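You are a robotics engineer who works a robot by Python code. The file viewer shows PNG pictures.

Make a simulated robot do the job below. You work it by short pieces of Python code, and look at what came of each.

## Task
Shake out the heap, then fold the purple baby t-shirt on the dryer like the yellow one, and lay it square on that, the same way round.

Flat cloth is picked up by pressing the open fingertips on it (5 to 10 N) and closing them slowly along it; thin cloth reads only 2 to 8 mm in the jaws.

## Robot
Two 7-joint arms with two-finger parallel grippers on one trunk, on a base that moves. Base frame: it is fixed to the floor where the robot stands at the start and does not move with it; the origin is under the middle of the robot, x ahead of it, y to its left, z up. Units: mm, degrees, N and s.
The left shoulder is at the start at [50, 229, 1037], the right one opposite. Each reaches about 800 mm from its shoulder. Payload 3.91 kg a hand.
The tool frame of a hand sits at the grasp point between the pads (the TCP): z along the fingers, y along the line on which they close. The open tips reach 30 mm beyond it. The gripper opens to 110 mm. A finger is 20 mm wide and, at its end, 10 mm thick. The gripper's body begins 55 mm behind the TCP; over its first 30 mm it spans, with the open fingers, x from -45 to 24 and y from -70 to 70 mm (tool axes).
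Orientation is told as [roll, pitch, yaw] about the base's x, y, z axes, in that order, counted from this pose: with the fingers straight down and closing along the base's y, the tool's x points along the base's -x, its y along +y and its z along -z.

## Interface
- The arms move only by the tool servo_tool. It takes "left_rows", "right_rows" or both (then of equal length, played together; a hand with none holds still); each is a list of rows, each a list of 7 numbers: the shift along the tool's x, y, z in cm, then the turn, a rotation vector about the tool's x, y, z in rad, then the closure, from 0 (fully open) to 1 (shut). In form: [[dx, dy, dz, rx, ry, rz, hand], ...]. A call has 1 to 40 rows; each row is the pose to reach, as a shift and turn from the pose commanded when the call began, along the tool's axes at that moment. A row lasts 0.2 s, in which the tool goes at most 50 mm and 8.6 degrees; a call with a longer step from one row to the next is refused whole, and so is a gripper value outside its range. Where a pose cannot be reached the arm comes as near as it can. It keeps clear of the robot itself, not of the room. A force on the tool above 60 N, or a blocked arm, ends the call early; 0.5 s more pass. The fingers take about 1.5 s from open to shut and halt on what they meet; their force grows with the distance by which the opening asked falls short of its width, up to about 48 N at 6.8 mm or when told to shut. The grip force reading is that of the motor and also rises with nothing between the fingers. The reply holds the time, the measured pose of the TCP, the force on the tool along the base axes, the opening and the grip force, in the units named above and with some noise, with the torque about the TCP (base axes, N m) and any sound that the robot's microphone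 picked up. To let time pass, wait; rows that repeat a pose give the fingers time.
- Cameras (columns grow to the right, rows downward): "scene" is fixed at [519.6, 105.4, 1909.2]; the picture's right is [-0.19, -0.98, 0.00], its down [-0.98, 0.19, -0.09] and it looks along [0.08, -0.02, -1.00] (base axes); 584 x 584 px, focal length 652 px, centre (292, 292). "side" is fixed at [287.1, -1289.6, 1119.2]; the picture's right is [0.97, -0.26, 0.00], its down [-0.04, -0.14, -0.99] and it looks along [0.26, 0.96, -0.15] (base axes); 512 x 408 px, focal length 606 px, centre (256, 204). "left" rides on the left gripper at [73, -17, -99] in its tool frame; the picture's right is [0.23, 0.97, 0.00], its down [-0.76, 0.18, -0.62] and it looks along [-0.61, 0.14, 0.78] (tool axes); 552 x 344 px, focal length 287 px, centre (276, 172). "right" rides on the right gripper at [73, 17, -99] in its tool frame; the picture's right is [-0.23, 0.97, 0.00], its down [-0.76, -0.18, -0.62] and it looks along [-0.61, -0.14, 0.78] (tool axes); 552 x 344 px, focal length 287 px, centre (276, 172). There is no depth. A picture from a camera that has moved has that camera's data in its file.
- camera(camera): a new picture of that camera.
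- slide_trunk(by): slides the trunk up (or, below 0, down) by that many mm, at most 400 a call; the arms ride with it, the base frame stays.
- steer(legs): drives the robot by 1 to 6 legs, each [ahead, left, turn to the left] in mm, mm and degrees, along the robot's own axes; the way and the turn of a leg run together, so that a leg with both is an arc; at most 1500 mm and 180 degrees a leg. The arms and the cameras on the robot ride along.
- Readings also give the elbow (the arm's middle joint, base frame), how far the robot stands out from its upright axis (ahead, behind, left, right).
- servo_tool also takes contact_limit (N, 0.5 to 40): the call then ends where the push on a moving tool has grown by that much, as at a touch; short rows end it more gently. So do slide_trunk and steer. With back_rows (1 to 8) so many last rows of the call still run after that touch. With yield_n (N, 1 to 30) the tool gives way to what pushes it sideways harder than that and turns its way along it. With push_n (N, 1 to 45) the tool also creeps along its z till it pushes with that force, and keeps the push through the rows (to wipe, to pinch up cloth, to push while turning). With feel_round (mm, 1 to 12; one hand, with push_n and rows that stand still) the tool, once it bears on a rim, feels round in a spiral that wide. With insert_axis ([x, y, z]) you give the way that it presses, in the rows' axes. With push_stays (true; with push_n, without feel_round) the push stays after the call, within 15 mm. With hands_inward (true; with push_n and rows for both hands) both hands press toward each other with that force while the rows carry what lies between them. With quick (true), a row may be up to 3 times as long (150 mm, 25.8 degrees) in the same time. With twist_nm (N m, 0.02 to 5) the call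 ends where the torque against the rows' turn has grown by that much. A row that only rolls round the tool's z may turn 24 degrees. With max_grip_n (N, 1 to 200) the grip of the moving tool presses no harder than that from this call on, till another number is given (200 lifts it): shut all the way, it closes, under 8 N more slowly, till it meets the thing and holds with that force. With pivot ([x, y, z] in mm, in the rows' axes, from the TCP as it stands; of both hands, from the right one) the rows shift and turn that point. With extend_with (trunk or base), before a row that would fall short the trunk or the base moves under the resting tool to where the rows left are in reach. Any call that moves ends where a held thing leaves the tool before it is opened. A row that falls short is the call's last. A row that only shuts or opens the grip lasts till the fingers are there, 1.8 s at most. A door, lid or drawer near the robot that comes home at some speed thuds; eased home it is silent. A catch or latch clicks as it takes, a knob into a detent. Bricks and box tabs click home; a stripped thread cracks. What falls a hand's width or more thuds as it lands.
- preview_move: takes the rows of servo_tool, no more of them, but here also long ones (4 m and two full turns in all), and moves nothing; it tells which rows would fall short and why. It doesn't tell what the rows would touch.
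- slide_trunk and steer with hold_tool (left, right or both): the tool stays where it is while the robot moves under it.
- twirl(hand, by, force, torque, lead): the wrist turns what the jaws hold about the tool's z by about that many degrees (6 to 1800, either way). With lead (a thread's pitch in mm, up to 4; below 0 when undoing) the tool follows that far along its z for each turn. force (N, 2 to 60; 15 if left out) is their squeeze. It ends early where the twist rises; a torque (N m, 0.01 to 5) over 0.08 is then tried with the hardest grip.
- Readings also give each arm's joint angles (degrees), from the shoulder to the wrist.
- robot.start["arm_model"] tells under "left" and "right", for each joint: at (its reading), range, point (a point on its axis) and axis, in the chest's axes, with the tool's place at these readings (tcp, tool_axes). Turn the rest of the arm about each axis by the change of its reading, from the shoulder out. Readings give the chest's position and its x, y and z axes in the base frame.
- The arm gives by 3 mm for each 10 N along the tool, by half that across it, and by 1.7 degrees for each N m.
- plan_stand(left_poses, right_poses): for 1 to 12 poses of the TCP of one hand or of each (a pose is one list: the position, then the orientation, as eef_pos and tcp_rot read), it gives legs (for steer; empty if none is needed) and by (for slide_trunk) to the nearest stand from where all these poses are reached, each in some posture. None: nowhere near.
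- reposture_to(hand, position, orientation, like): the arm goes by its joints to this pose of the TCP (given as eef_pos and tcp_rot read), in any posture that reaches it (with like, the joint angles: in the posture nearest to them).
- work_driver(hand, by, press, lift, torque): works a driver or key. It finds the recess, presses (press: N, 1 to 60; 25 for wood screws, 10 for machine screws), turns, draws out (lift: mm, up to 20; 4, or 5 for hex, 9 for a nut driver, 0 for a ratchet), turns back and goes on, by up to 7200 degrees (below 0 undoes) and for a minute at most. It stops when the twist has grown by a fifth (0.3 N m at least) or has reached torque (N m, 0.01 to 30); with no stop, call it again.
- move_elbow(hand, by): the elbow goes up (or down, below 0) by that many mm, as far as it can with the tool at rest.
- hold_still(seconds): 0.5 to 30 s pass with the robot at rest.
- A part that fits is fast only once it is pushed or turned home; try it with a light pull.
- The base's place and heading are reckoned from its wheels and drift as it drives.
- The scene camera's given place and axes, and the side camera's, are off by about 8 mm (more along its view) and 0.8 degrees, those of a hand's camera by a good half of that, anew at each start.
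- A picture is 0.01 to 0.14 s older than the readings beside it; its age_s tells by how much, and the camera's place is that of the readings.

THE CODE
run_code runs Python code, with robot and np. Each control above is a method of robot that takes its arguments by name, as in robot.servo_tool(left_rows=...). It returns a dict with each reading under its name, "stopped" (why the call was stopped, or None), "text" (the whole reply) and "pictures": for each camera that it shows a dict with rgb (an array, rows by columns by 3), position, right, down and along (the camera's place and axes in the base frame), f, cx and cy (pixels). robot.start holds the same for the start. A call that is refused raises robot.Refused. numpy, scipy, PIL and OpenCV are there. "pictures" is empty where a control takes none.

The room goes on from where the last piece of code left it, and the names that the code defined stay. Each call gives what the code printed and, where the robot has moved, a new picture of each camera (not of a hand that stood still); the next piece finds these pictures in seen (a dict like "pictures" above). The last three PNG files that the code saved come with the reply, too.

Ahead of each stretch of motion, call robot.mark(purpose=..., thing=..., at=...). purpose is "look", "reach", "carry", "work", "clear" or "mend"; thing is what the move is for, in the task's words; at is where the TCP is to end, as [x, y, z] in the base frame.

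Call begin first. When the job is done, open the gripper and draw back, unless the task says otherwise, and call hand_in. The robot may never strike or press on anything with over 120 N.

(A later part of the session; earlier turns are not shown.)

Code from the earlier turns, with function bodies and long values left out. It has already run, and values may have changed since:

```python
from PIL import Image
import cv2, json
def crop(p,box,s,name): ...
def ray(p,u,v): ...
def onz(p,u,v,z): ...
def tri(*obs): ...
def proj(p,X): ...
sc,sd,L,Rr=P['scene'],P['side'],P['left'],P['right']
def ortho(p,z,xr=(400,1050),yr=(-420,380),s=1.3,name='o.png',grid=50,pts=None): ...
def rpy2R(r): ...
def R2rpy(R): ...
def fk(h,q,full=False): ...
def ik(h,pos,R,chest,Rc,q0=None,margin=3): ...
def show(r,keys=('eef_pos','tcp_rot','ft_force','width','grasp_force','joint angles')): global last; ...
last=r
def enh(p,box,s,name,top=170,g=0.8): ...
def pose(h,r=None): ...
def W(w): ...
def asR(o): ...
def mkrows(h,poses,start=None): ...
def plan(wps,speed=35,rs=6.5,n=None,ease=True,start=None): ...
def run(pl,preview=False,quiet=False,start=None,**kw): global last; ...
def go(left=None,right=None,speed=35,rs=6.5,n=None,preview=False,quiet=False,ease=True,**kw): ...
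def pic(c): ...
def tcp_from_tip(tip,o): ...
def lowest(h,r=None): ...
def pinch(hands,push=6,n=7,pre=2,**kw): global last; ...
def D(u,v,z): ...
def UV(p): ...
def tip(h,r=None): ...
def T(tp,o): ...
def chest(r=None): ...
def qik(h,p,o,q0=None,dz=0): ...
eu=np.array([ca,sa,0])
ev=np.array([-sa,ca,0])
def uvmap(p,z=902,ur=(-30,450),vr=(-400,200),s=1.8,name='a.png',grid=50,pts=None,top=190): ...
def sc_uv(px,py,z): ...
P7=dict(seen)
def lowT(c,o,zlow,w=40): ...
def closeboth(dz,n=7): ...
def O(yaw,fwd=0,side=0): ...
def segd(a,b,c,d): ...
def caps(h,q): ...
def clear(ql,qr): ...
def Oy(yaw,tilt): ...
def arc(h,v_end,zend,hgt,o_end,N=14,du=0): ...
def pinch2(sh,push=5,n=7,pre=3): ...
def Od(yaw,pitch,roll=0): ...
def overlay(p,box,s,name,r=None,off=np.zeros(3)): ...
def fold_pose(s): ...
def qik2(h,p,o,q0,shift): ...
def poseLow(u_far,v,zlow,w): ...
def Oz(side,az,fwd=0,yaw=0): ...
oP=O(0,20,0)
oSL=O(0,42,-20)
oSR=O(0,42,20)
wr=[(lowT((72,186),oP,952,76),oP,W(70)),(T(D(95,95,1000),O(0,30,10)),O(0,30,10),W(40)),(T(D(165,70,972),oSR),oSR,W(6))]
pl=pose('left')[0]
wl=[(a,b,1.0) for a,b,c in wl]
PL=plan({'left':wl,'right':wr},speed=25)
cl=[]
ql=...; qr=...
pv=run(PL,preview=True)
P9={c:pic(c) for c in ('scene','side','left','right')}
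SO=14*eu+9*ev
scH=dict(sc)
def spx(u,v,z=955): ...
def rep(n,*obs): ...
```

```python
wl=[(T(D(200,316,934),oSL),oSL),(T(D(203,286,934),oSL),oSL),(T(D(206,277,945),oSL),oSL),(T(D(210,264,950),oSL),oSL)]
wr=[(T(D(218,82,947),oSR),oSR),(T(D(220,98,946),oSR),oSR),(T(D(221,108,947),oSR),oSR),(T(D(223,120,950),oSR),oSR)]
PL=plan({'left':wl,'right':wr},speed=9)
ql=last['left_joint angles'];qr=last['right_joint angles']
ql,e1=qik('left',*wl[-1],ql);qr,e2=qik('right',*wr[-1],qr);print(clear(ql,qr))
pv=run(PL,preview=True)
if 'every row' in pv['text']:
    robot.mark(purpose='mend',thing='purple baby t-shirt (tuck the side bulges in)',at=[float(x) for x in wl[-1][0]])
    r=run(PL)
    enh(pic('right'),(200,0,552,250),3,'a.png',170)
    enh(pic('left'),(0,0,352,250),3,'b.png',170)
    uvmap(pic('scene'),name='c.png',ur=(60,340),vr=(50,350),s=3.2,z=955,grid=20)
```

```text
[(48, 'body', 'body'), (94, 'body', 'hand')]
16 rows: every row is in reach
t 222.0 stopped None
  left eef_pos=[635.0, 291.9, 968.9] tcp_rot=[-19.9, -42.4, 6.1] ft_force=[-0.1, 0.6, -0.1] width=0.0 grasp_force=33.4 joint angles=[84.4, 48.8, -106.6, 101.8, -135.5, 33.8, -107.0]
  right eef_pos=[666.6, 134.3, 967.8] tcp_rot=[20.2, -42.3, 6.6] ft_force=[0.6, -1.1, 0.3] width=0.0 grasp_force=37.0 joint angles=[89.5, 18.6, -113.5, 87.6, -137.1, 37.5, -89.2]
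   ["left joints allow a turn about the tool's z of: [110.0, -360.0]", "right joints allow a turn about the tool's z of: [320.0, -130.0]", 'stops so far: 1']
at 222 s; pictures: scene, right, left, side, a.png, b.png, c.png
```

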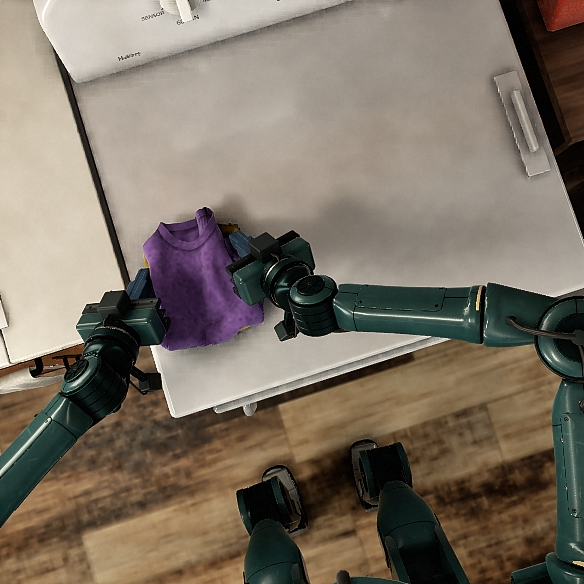

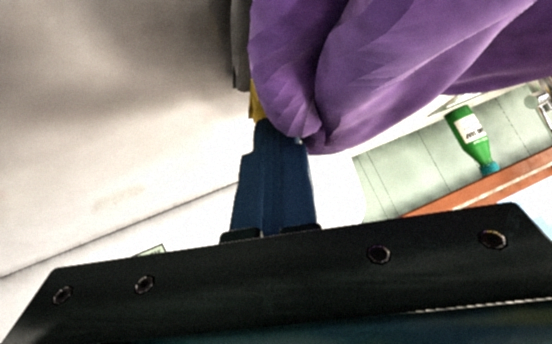

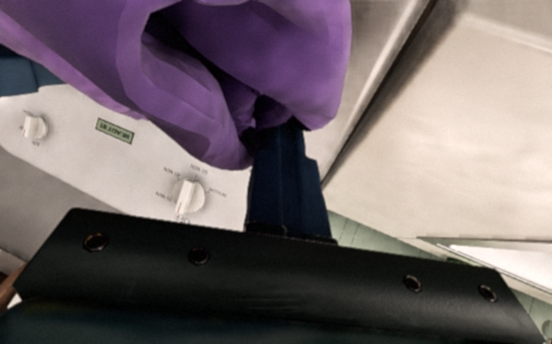

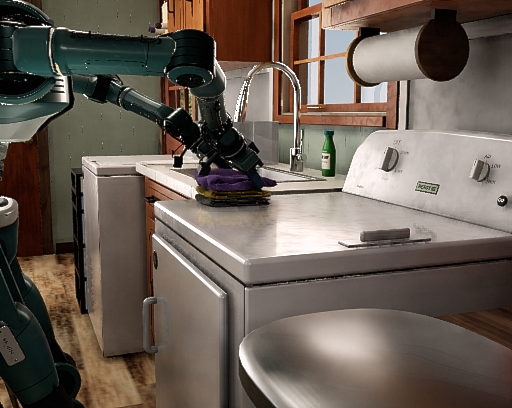

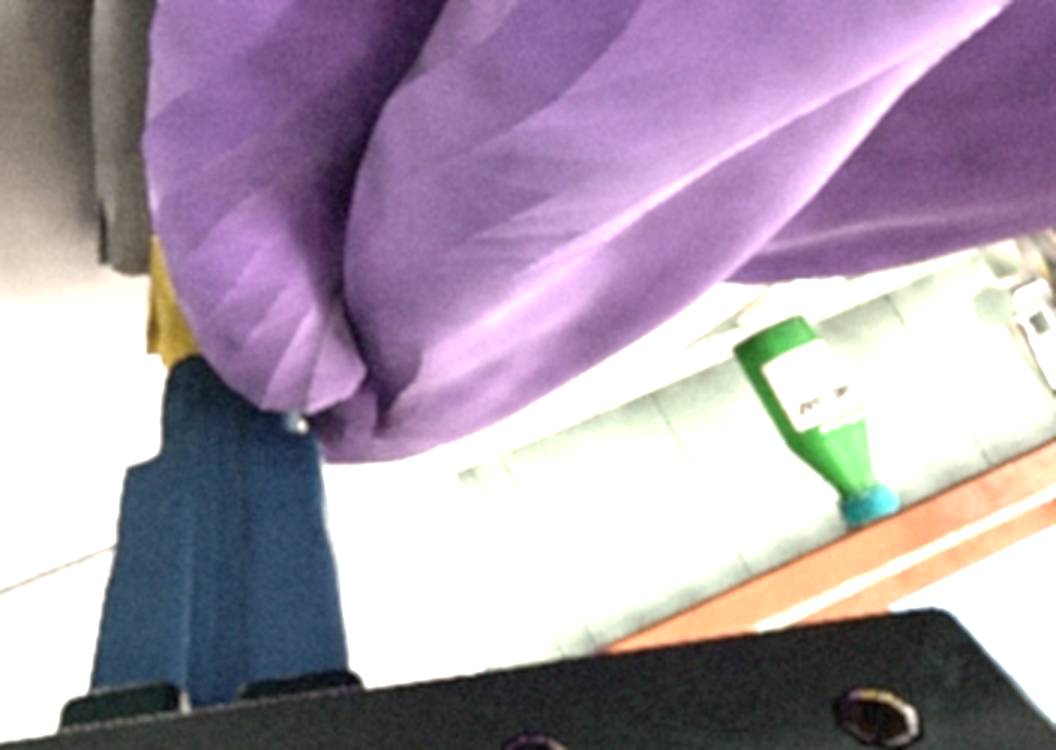

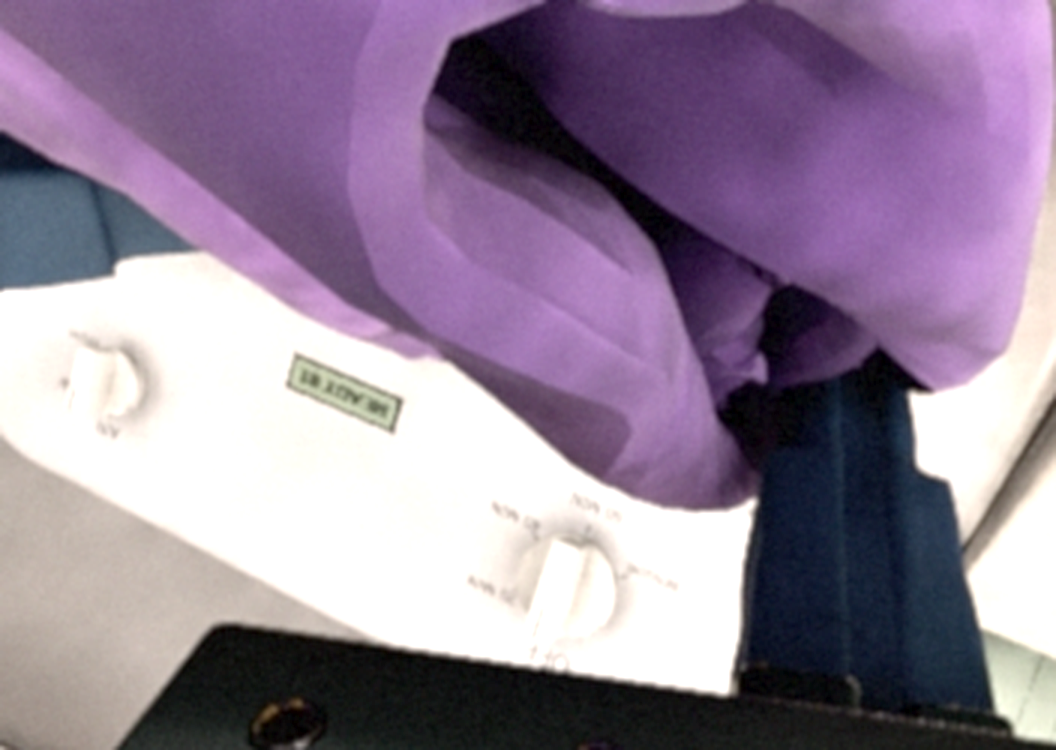

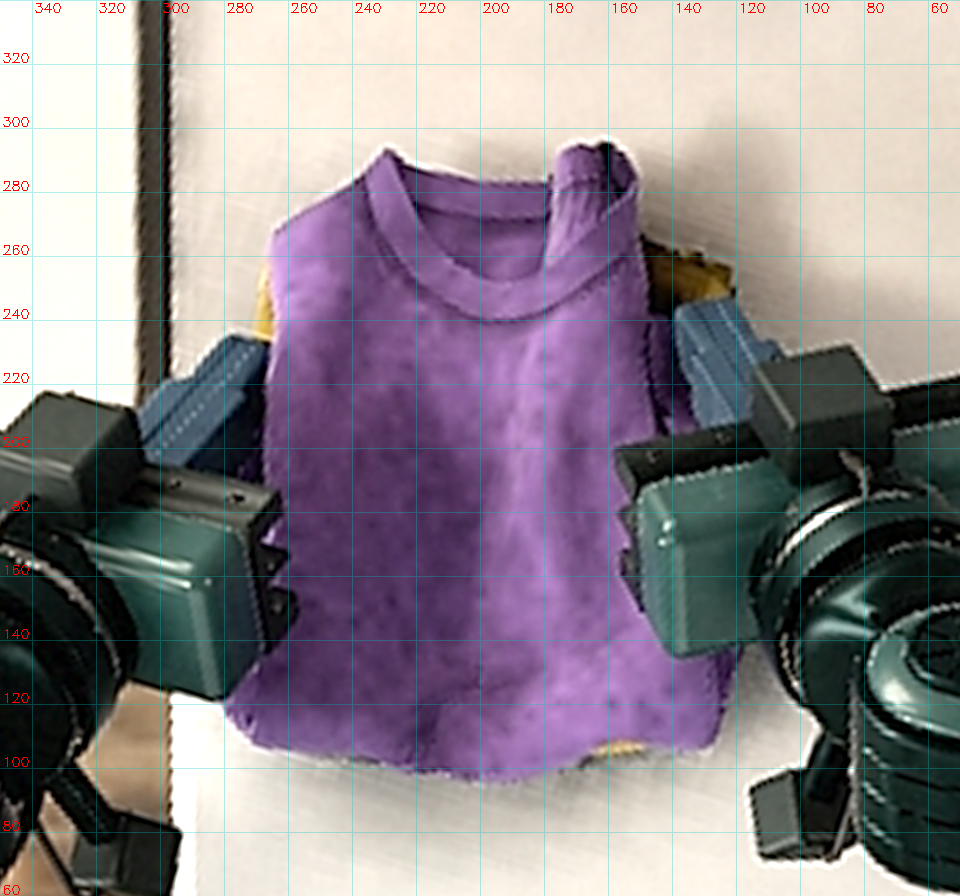

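```python
wl=[(T(D(205,300,952),oSL),oSL),(T(D(180,325,945),oSL),oSL),(T(D(152,326,936),oSL),oSL)]
wr=[(T(D(220,95,952),oSR),oSR),(T(D(200,72,950),oSR),oSR),(T(D(172,70,947),oSR),oSR)]
pv=go(left=wl,right=wr,preview=True,speed=16)
if 'every row' in pv['text']:
    r=go(left=wl,right=wr,speed=16)
    enh(pic('right'),(200,0,552,250),3,'a.png',170)
    enh(pic('left'),(0,0,352,250),3,'b.png',170)
    uvmap(pic('scene'),name='c.png',ur=(60,340),vr=(50,350),s=3.2,z=955,grid=20)
```

```text
8 rows: every row is in reach
t 224.1 stopped None
  left eef_pos=[570.4, 348.2, 952.1] tcp_rot=[-20.5, -41.7, 7.0] ft_force=[0.0, 0.1, -0.1] width=0.0 grasp_force=33.4 joint angles=[80.9, 63.7, -107.2, 112.6, -140.5, 30.6, -108.3]
  right eef_pos=[621.0, 79.0, 965.5] tcp_rot=[19.9, -41.6, 6.7] ft_force=[0.7, -0.5, 0.4] width=0.0 grasp_force=36.9 joint angles=[89.2, 30.7, -113.5, 103.7, -144.7, 41.9, -85.2]
   ["left joints allow a turn about the tool's z of: [100.0, -360.0]", "right joints allow a turn about the tool's z of: [330.0, -130.0]", 'stops so far: 1']
at 224 s; pictures: scene, right, left, side, a.png, b.png, c.png
```

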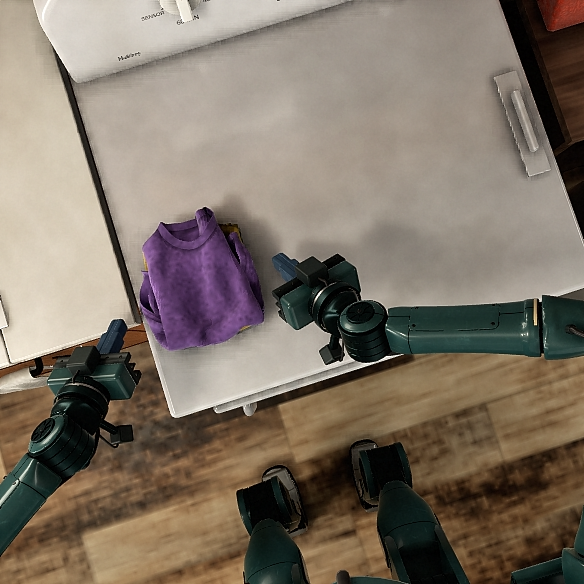

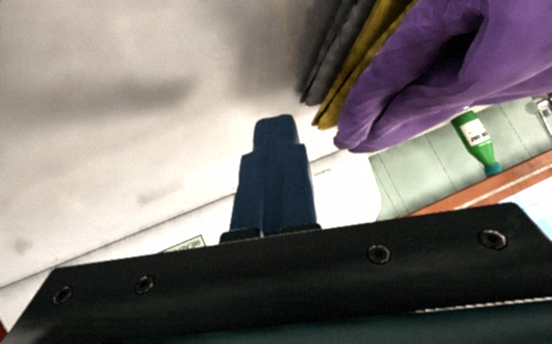

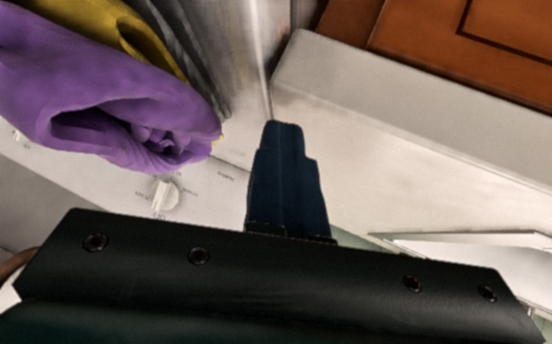

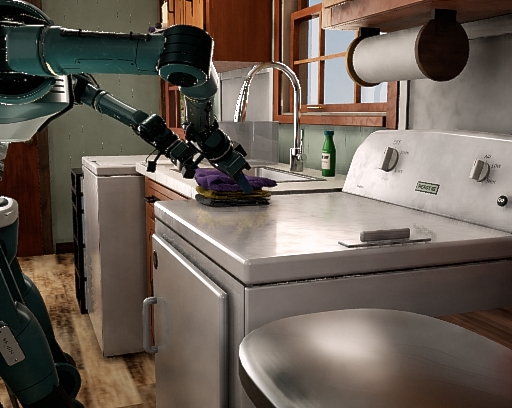

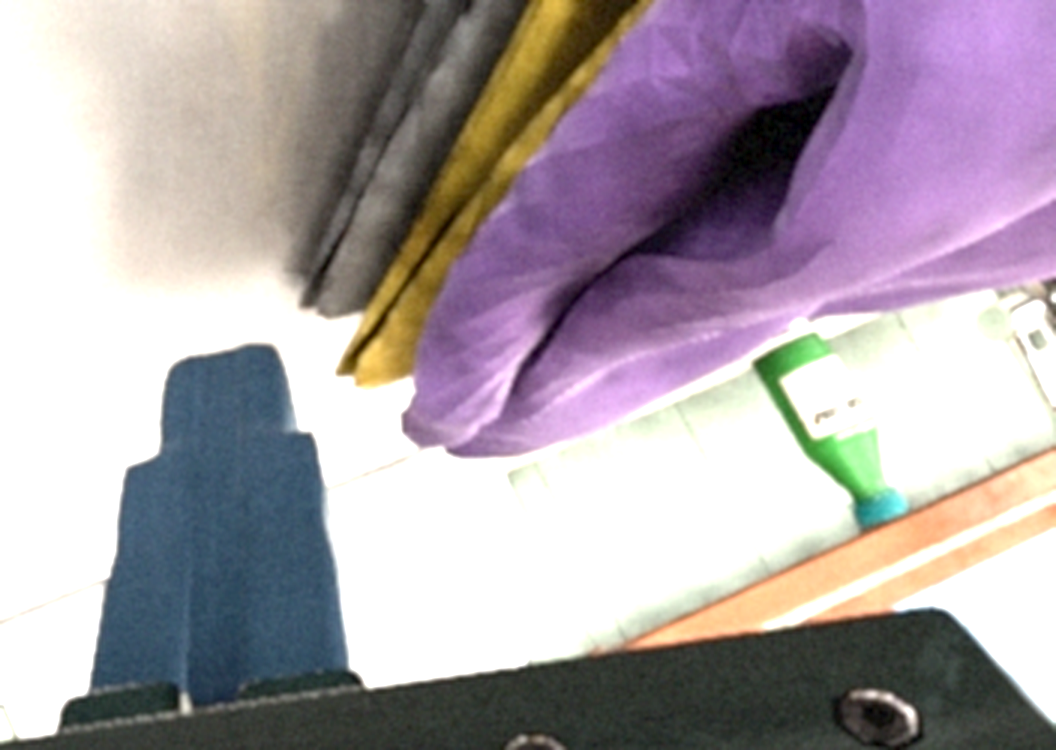

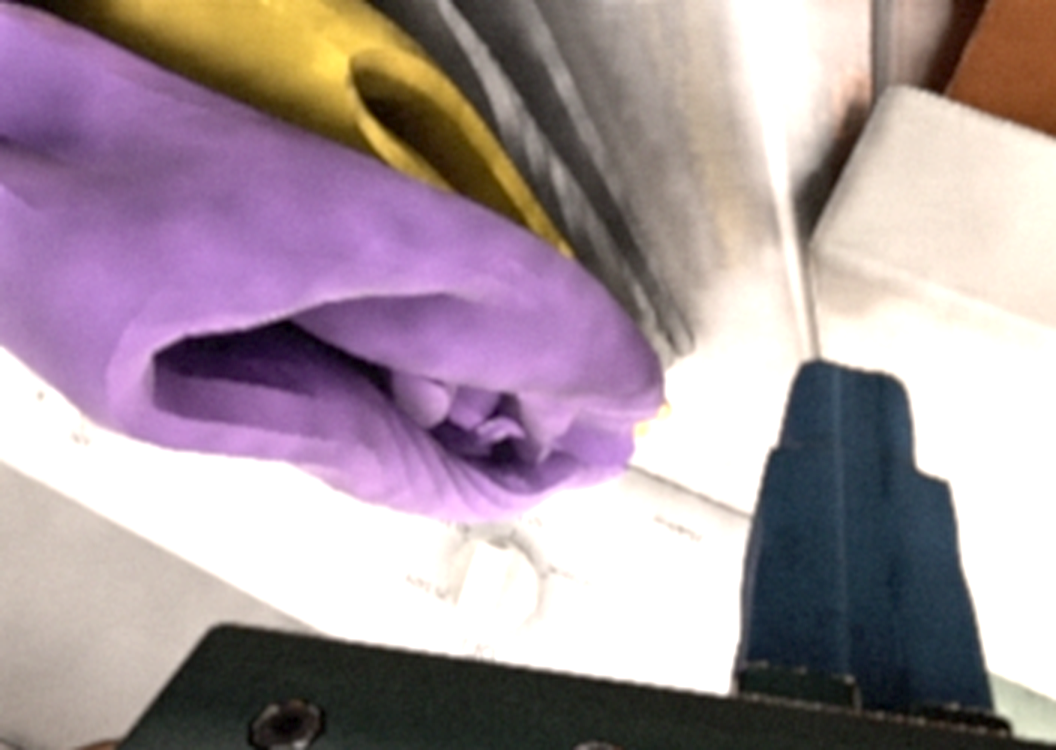

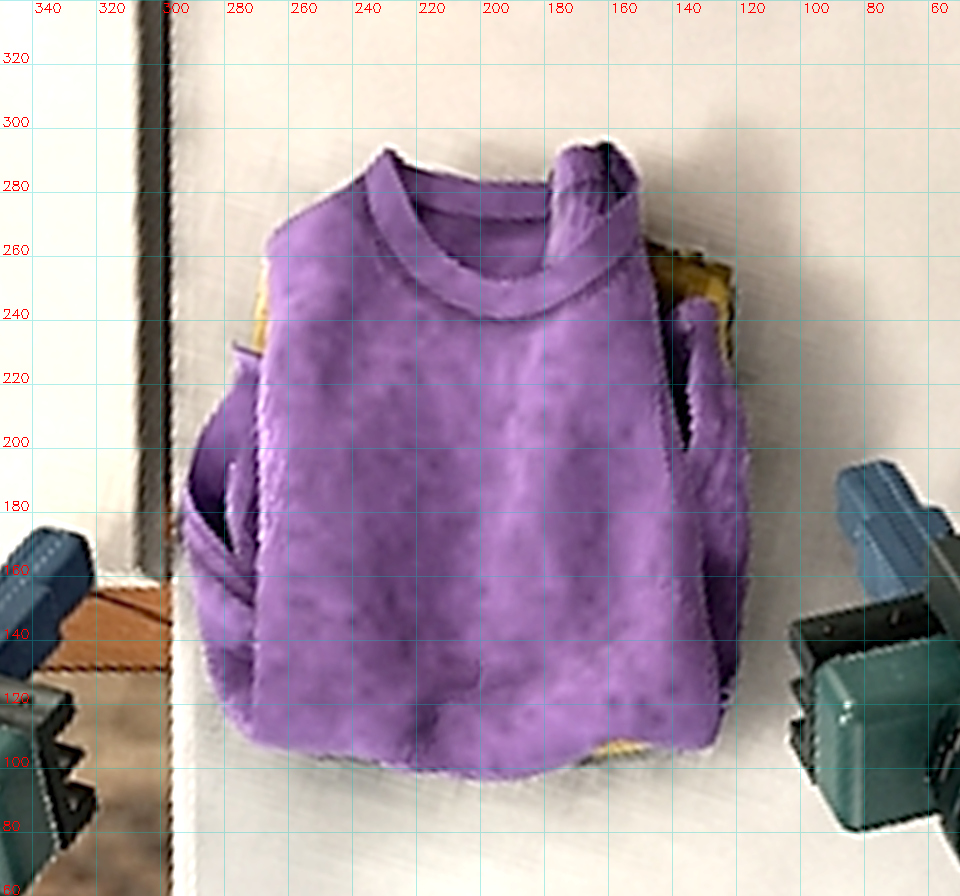

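```python
p=pic('scene')
uvmap(p,ur=(60,340),vr=(50,350),s=3.2,z=955,grid=20)
for h in ('left','right'):
    print(h,UV(tip(h)),pose(h))
import inspect
```

```text
left [151.8 326.3 934.6] (array([570.4, 348.2, 952.1]), array([[-0.74107285,  0.11708044,  0.6611378 ],
       [-0.09099231,  0.9580821 , -0.27165986],
       [-0.66523035, -0.2614782 , -0.69935522]]))
right [171.6  70.3 947.9] (array([621. ,  79. , 965.5]), array([[-0.74269112, -0.33414767,  0.58030616],
       [-0.08724615,  0.90750051,  0.41089041],
       [-0.66392621,  0.25453518, -0.70314567]]))
at 224 s; pictures: a.png
```

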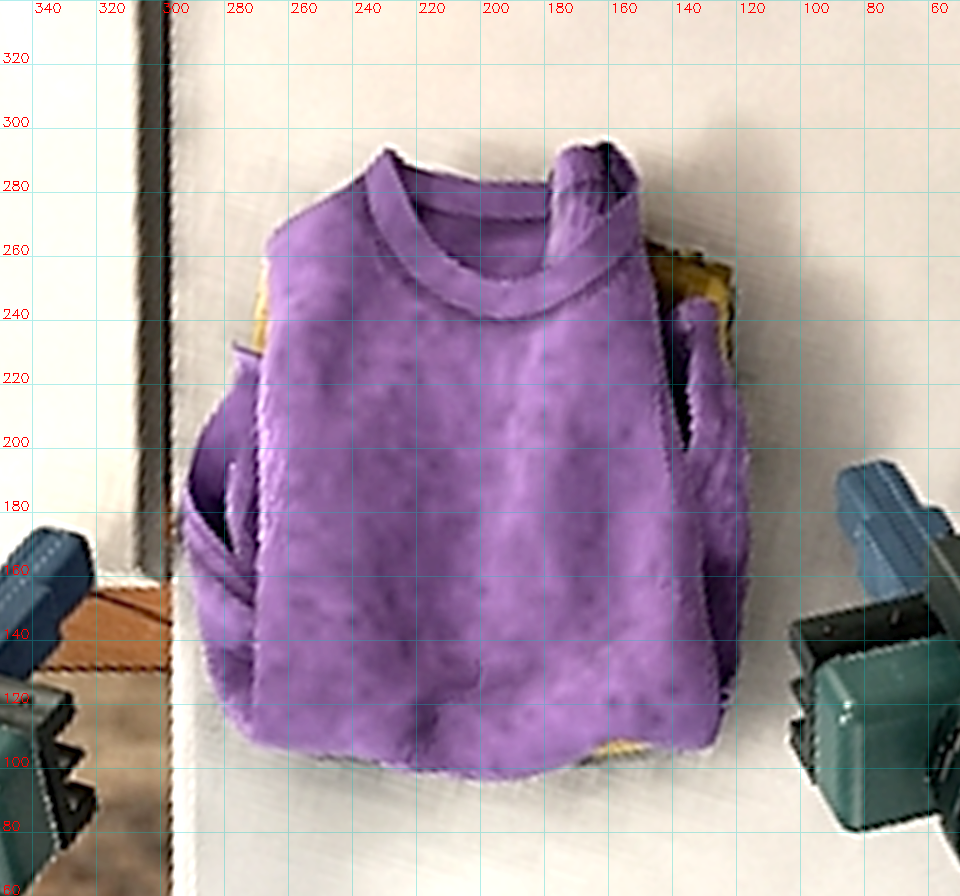

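```python
pl=pic('left');pr=pic('right');ps=pic('side')
Image.fromarray(pl['rgb']).resize((1104,688),Image.BICUBIC).save('l.png')
Image.fromarray(pr['rgb']).resize((1104,688),Image.BICUBIC).save('r.png')
c=proj(ps,D(180,200,940));print(c)
x,y=int(c[0]),int(c[1])
Image.fromarray(ps['rgb'][y-45:y+35,x-70:x+70]).resize((1120,640),Image.BICUBIC).save('s.png')
```

```text
[232.26007324 185.02805968]
at 224 s; pictures: l.png, r.png, s.png
```

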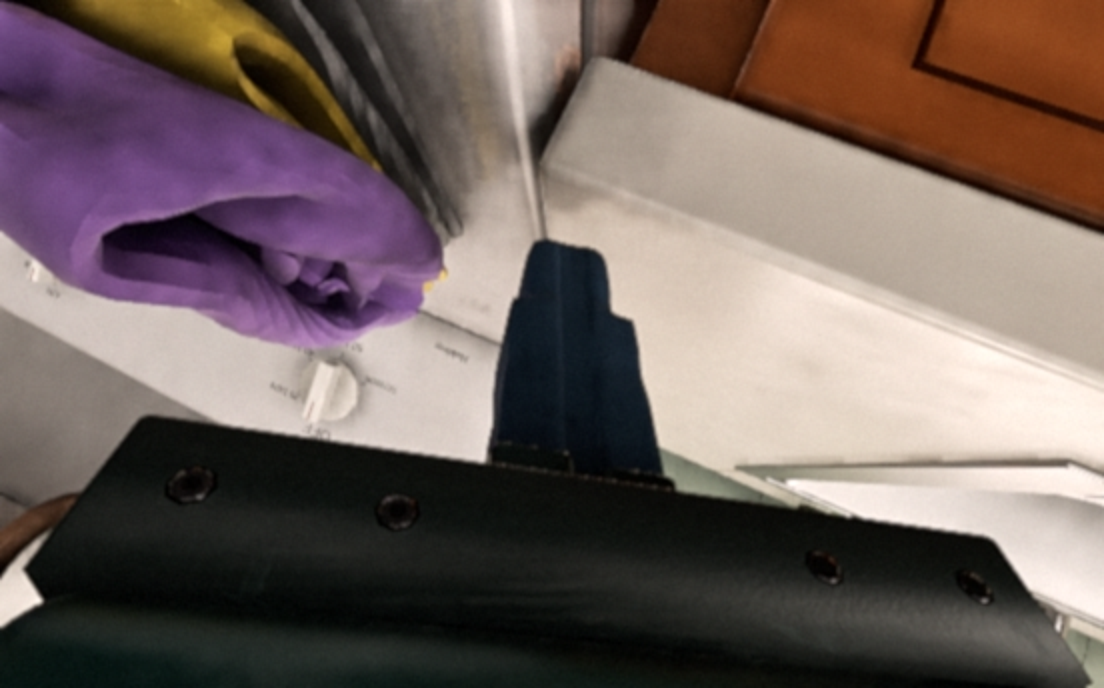

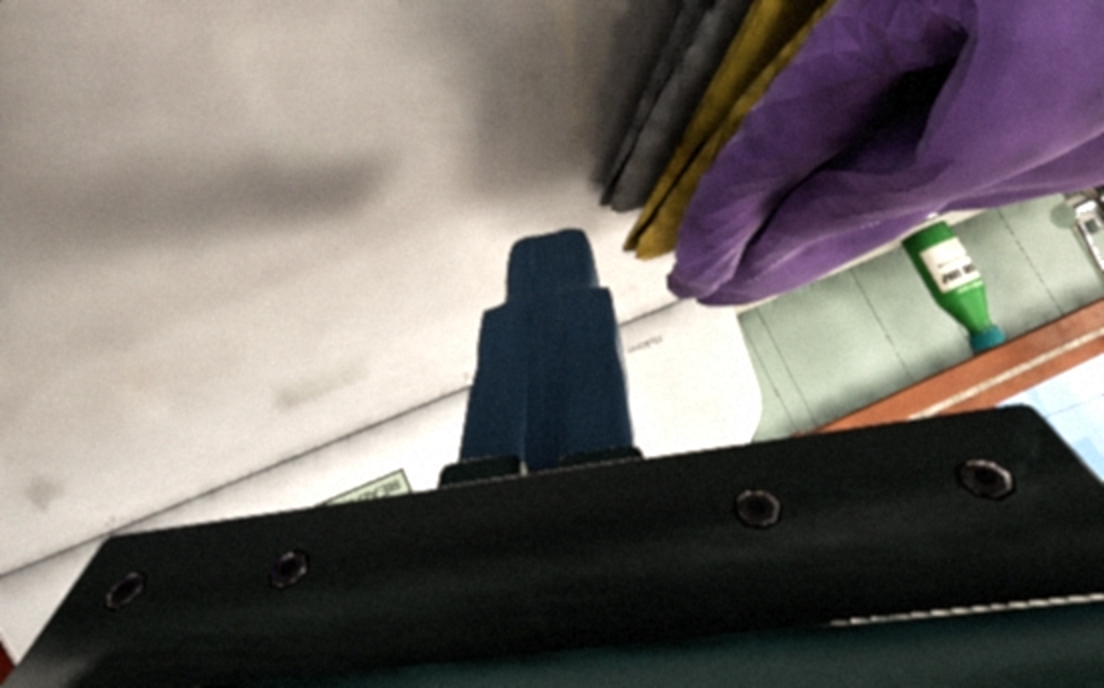

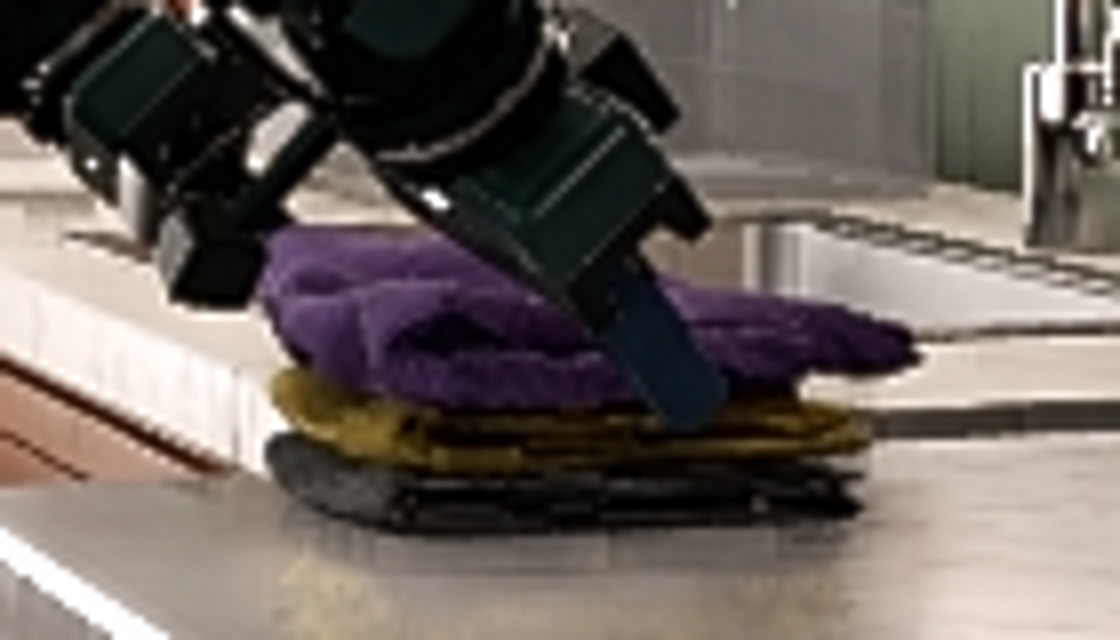

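```python
robot.mark(purpose='mend',thing='purple baby t-shirt',at=[float(x) for x in T(D(168,262,950),oSL)])
L=[(T(D(164,290,935),oSL),oSL,1),(T(D(168,278,945),oSL),oSL,1),(T(D(170,261,950),oSL),oSL,1)]
Rr=[(T(D(176,96,946),oSR),oSR,1),(T(D(178,108,948),oSR),oSR,1),(T(D(180,122,950),oSR),oSR,1)]
print(go(left=L,right=Rr,speed=9,preview=True))
r=go(left=L,right=Rr,speed=9)
p=pic('scene')
uvmap(p,ur=(60,340),vr=(50,350),s=3.2,z=955,grid=20)
```

```text
10 rows: every row is in reach
{'stopped': None, 'text': 'every row is in reach', 'every row is in reach': '', 'pictures': {}}
t 226.6 stopped None
  left eef_pos=[595.8, 285.1, 968.0] tcp_rot=[-19.7, -41.9, 6.4] ft_force=[-0.2, 0.1, 0.0] width=0.0 grasp_force=33.3 joint angles=[83.1, 52.8, -105.5, 111.2, -141.5, 39.0, -101.3]
  right eef_pos=[623.7, 131.1, 967.7] tcp_rot=[19.6, -42.1, 6.4] ft_force=[0.0, -1.4, 1.4] width=0.0 grasp_force=37.2 joint angles=[89.4, 21.4, -112.4, 98.1, -142.9, 45.0, -82.6]
   ["left joints allow a turn about the tool's z of: [110.0, -350.0]", "right joints allow a turn about the tool's z of: [310.0, -140.0]", 'stops so far: 1']
at 227 s; pictures: scene, right, left, side, a.png
```

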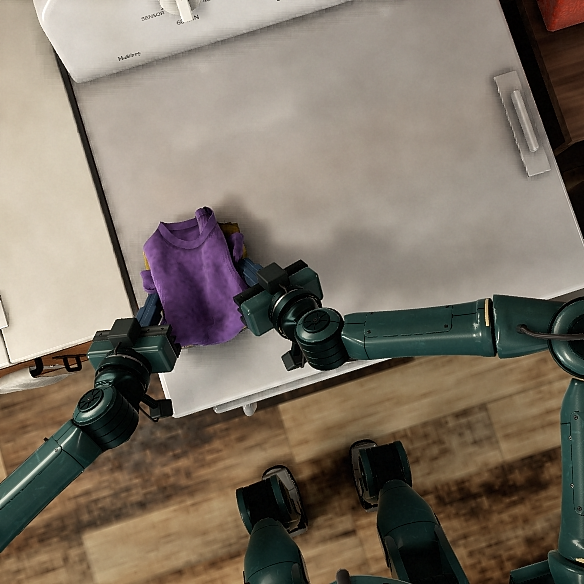

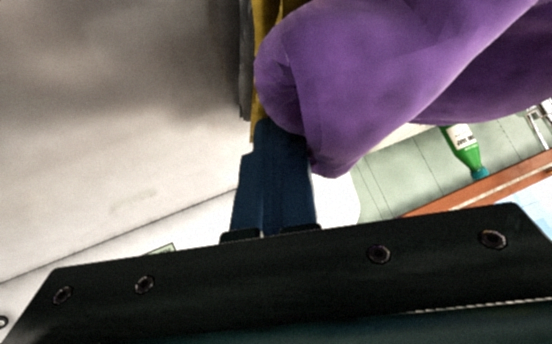

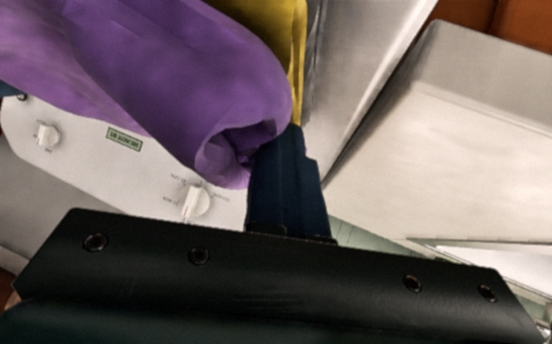

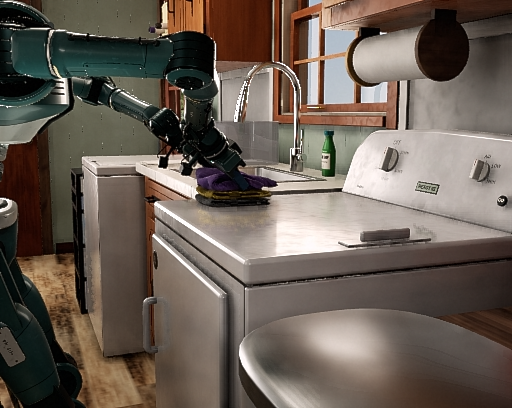

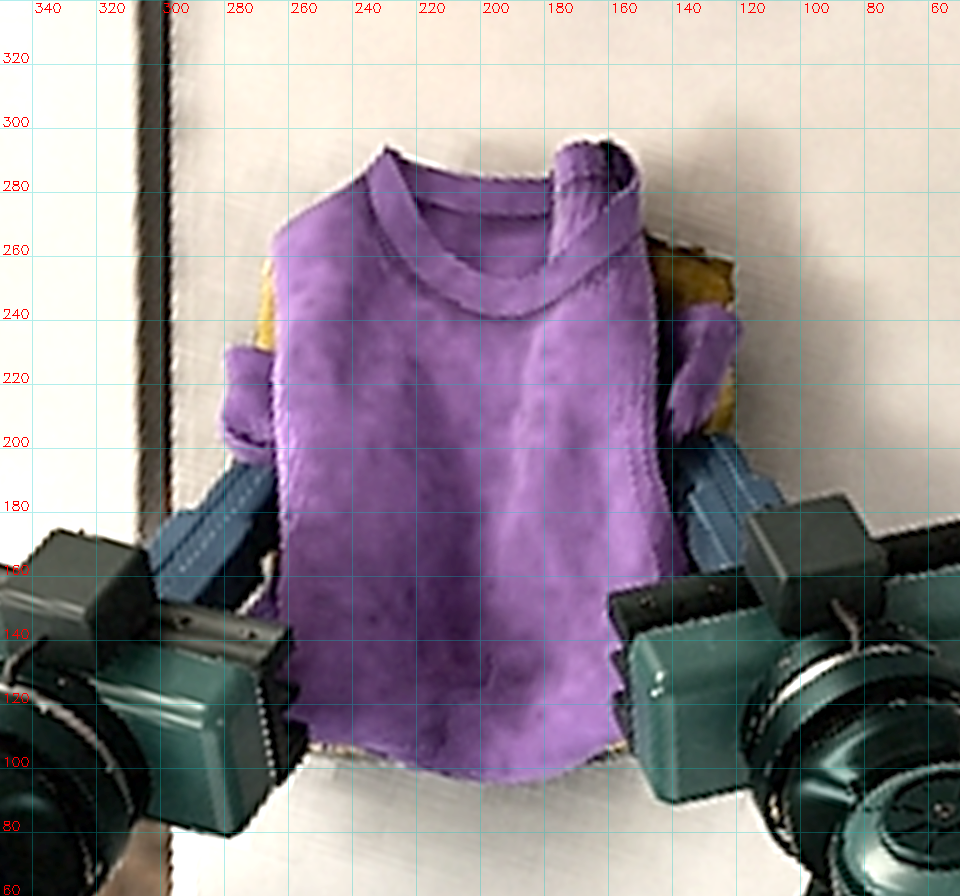

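```python
robot.mark(purpose='mend',thing='purple baby t-shirt',at=[float(x) for x in T(D(165,322,965),oSL)])
L=[(T(D(168,290,953),oSL),oSL,1),(T(D(165,322,965),oSL),oSL,1)]
Rr=[(T(D(180,95,953),oSR),oSR,1),(T(D(185,65,965),oSR),oSR,1)]
r=go(left=L,right=Rr,speed=14)
p=pic('scene')
uvmap(p,ur=(60,340),vr=(50,350),s=3.2,z=955,grid=20)
ps=pic('side')
c=proj(ps,D(180,200,940));x,y=int(c[0]),int(c[1])
Image.fromarray(ps['rgb'][y-45:y+35,x-70:x+70]).resize((1120,640),Image.BICUBIC).save('s.png')
```

```text
t 228.6 stopped None
  left eef_pos=[584.0, 345.8, 982.0] tcp_rot=[-20.2, -42.3, 6.2] ft_force=[-0.1, 0.0, -0.3] width=0.0 grasp_force=33.2 joint angles=[87.3, 63.1, -108.3, 112.6, -132.5, 32.3, -113.4]
  right eef_pos=[634.6, 75.2, 981.3] tcp_rot=[20.3, -42.3, 6.4] ft_force=[0.0, -0.9, 0.3] width=0.0 grasp_force=36.7 joint angles=[92.4, 31.2, -114.0, 102.8, -141.0, 40.0, -87.4]
   ["left joints allow a turn about the tool's z of: [90.0, -360.0]", "right joints allow a turn about the tool's z of: [330.0, -130.0]", 'stops so far: 1']
at 229 s; pictures: scene, right, left, side, a.png, s.png
```

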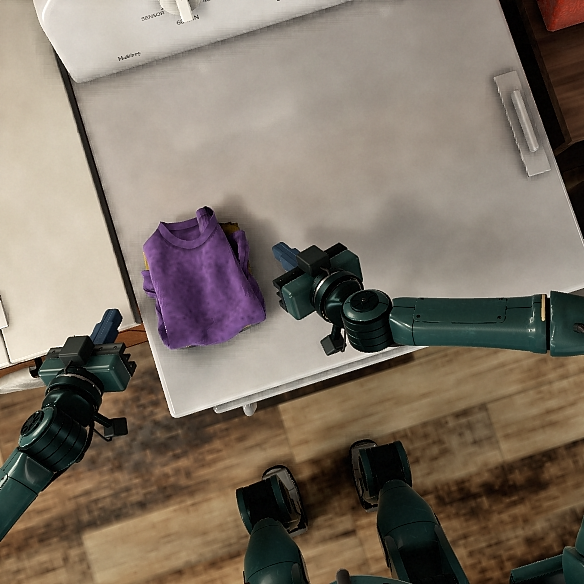

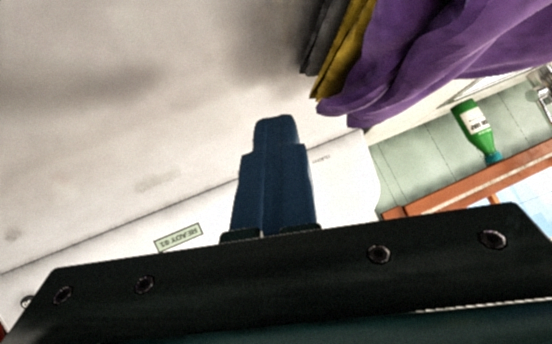

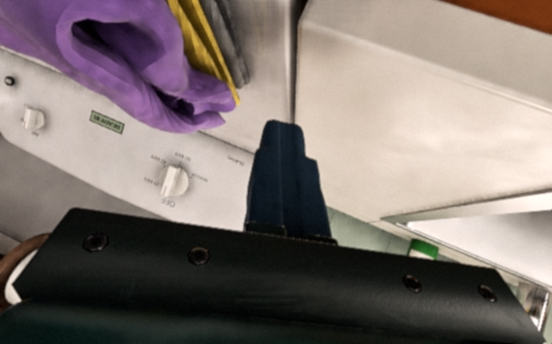

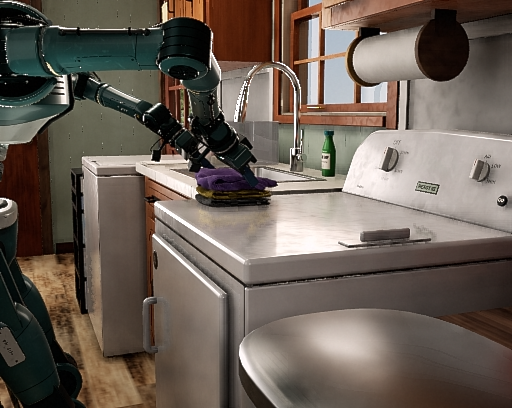

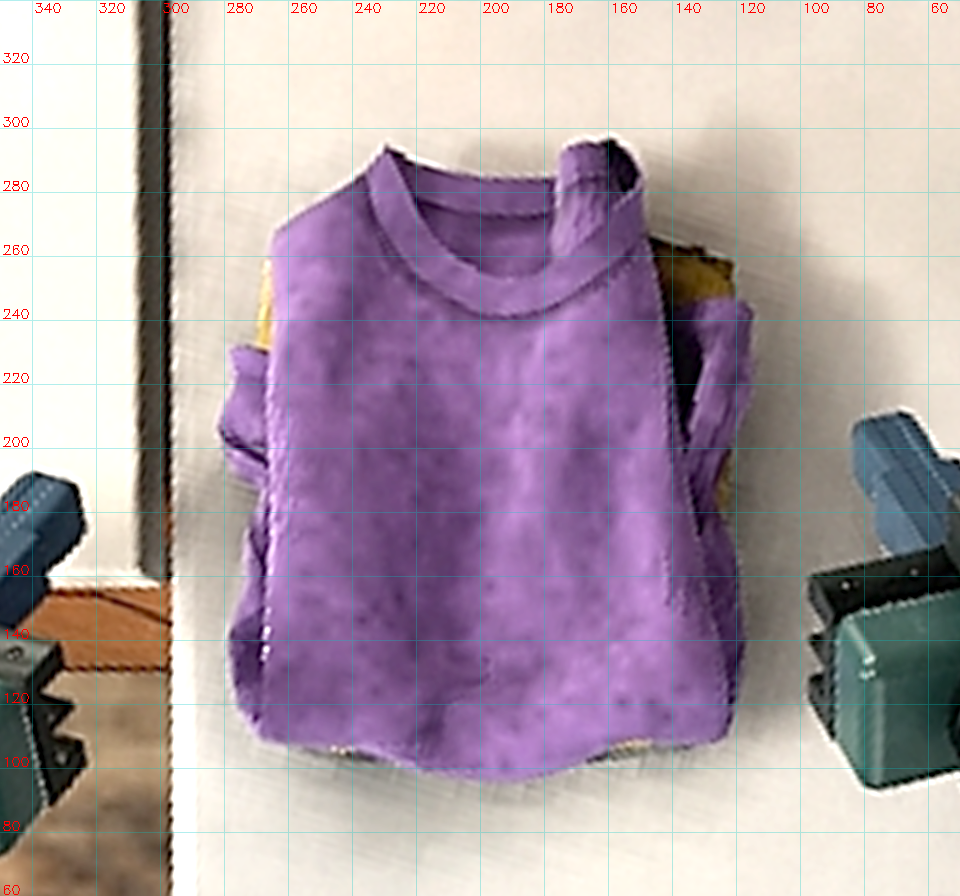

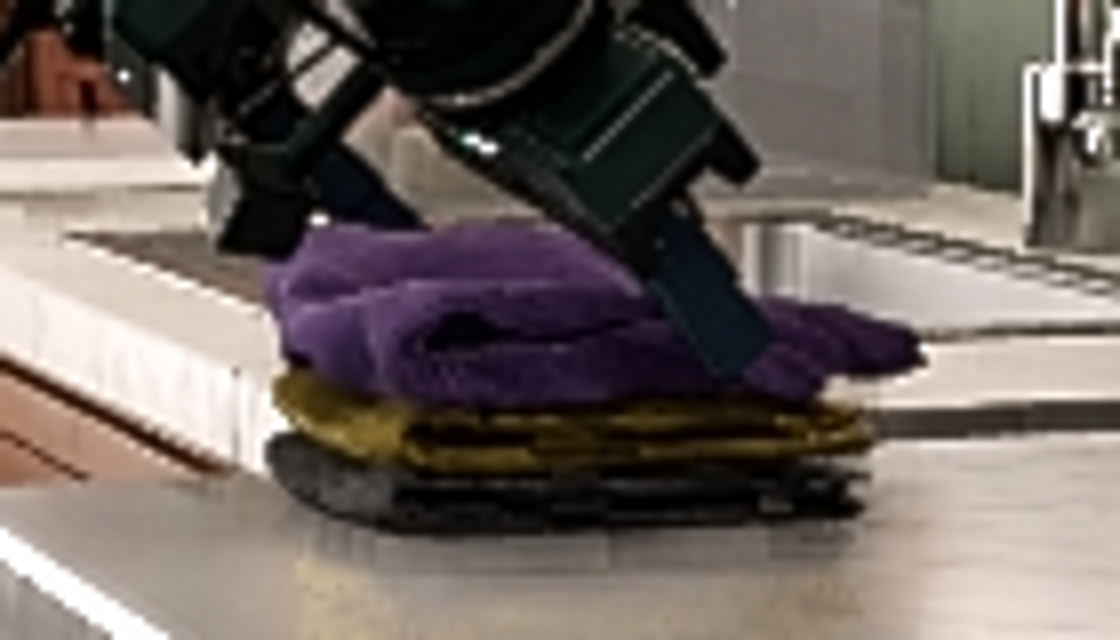

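```python
p0=robot.start['pictures']['scene']
A=uvmap(p0,ur=(70,320),vr=(90,310),s=3,z=930,grid=20,name=None)
ims=[pic('scene') for i in range(4)]
pm=dict(ims[0]);pm['rgb']=np.mean([q['rgb'].astype(float) for q in ims],0).astype('u1')
B=uvmap(pm,ur=(70,320),vr=(90,310),s=3,z=955,grid=20,name=None)
Image.fromarray(np.hstack([A,B])).save('a.png')
def mask(p,z,kind):
    im=uvmap(p,ur=(70,320),vr=(90,310),s=2,z=z,grid=0,name=None).astype(float)
    R_,G_,B_=im[...,0],im[...,1],im[...,2]
    m=((B_-G_)>18) if kind=='p' else ((G_-B_)>35)&(R_>G_)
    m=cv2.morphologyEx(m.astype('u1'),cv2.MORPH_CLOSE,np.ones((15,15),'u1'))
    n,lab,st,_=cv2.connectedComponentsWithStats(m);k=1+np.argmax(st[1:,4]);m=lab==k
    rr,cc=np.nonzero(m);u=320-rr/2;v=310-cc/2
    rect=cv2.minAreaRect(np.c_[u,v].astype('f4'))
    print(kind,'area',m.sum()/4,'centroid',u.mean().round(1),v.mean().round(1),'u',np.percentile(u,[0,2,98,100]),'v',np.percentile(v,[0,2,98,100]),'rect',rect)
    return m
my=mask(p0,930,'y');mp=mask(pm,955,'p')
print('IoU',(my&mp).sum()/(my|mp).sum())
pr=pic('right');pl=pic('left')
enh(pr,(280,0,552,172),4,'r.png',top=200);enh(pl,(0,0,280,172),4,'l.png',top=200)
```

```text
y area 25052.25 centroid 189.8 201.8 u [102.  107.5 270.5 281. ] v [124.  130.  272.5 278.5] rect ((191.5, 201.25), (154.5, 179.0), 90.0)
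p area 26771.25 centroid 190.3 198.6 u [ 95.5 105.5 282.5 295. ] v [115.  123.5 272.  281.5] rect ((194.75936889648438, 197.6716766357422), (198.81884765625, 166.97471618652344), 1.6365771293640137)
IoU 0.8626973500948
at 229 s; pictures: a.png, r.png, l.png
```

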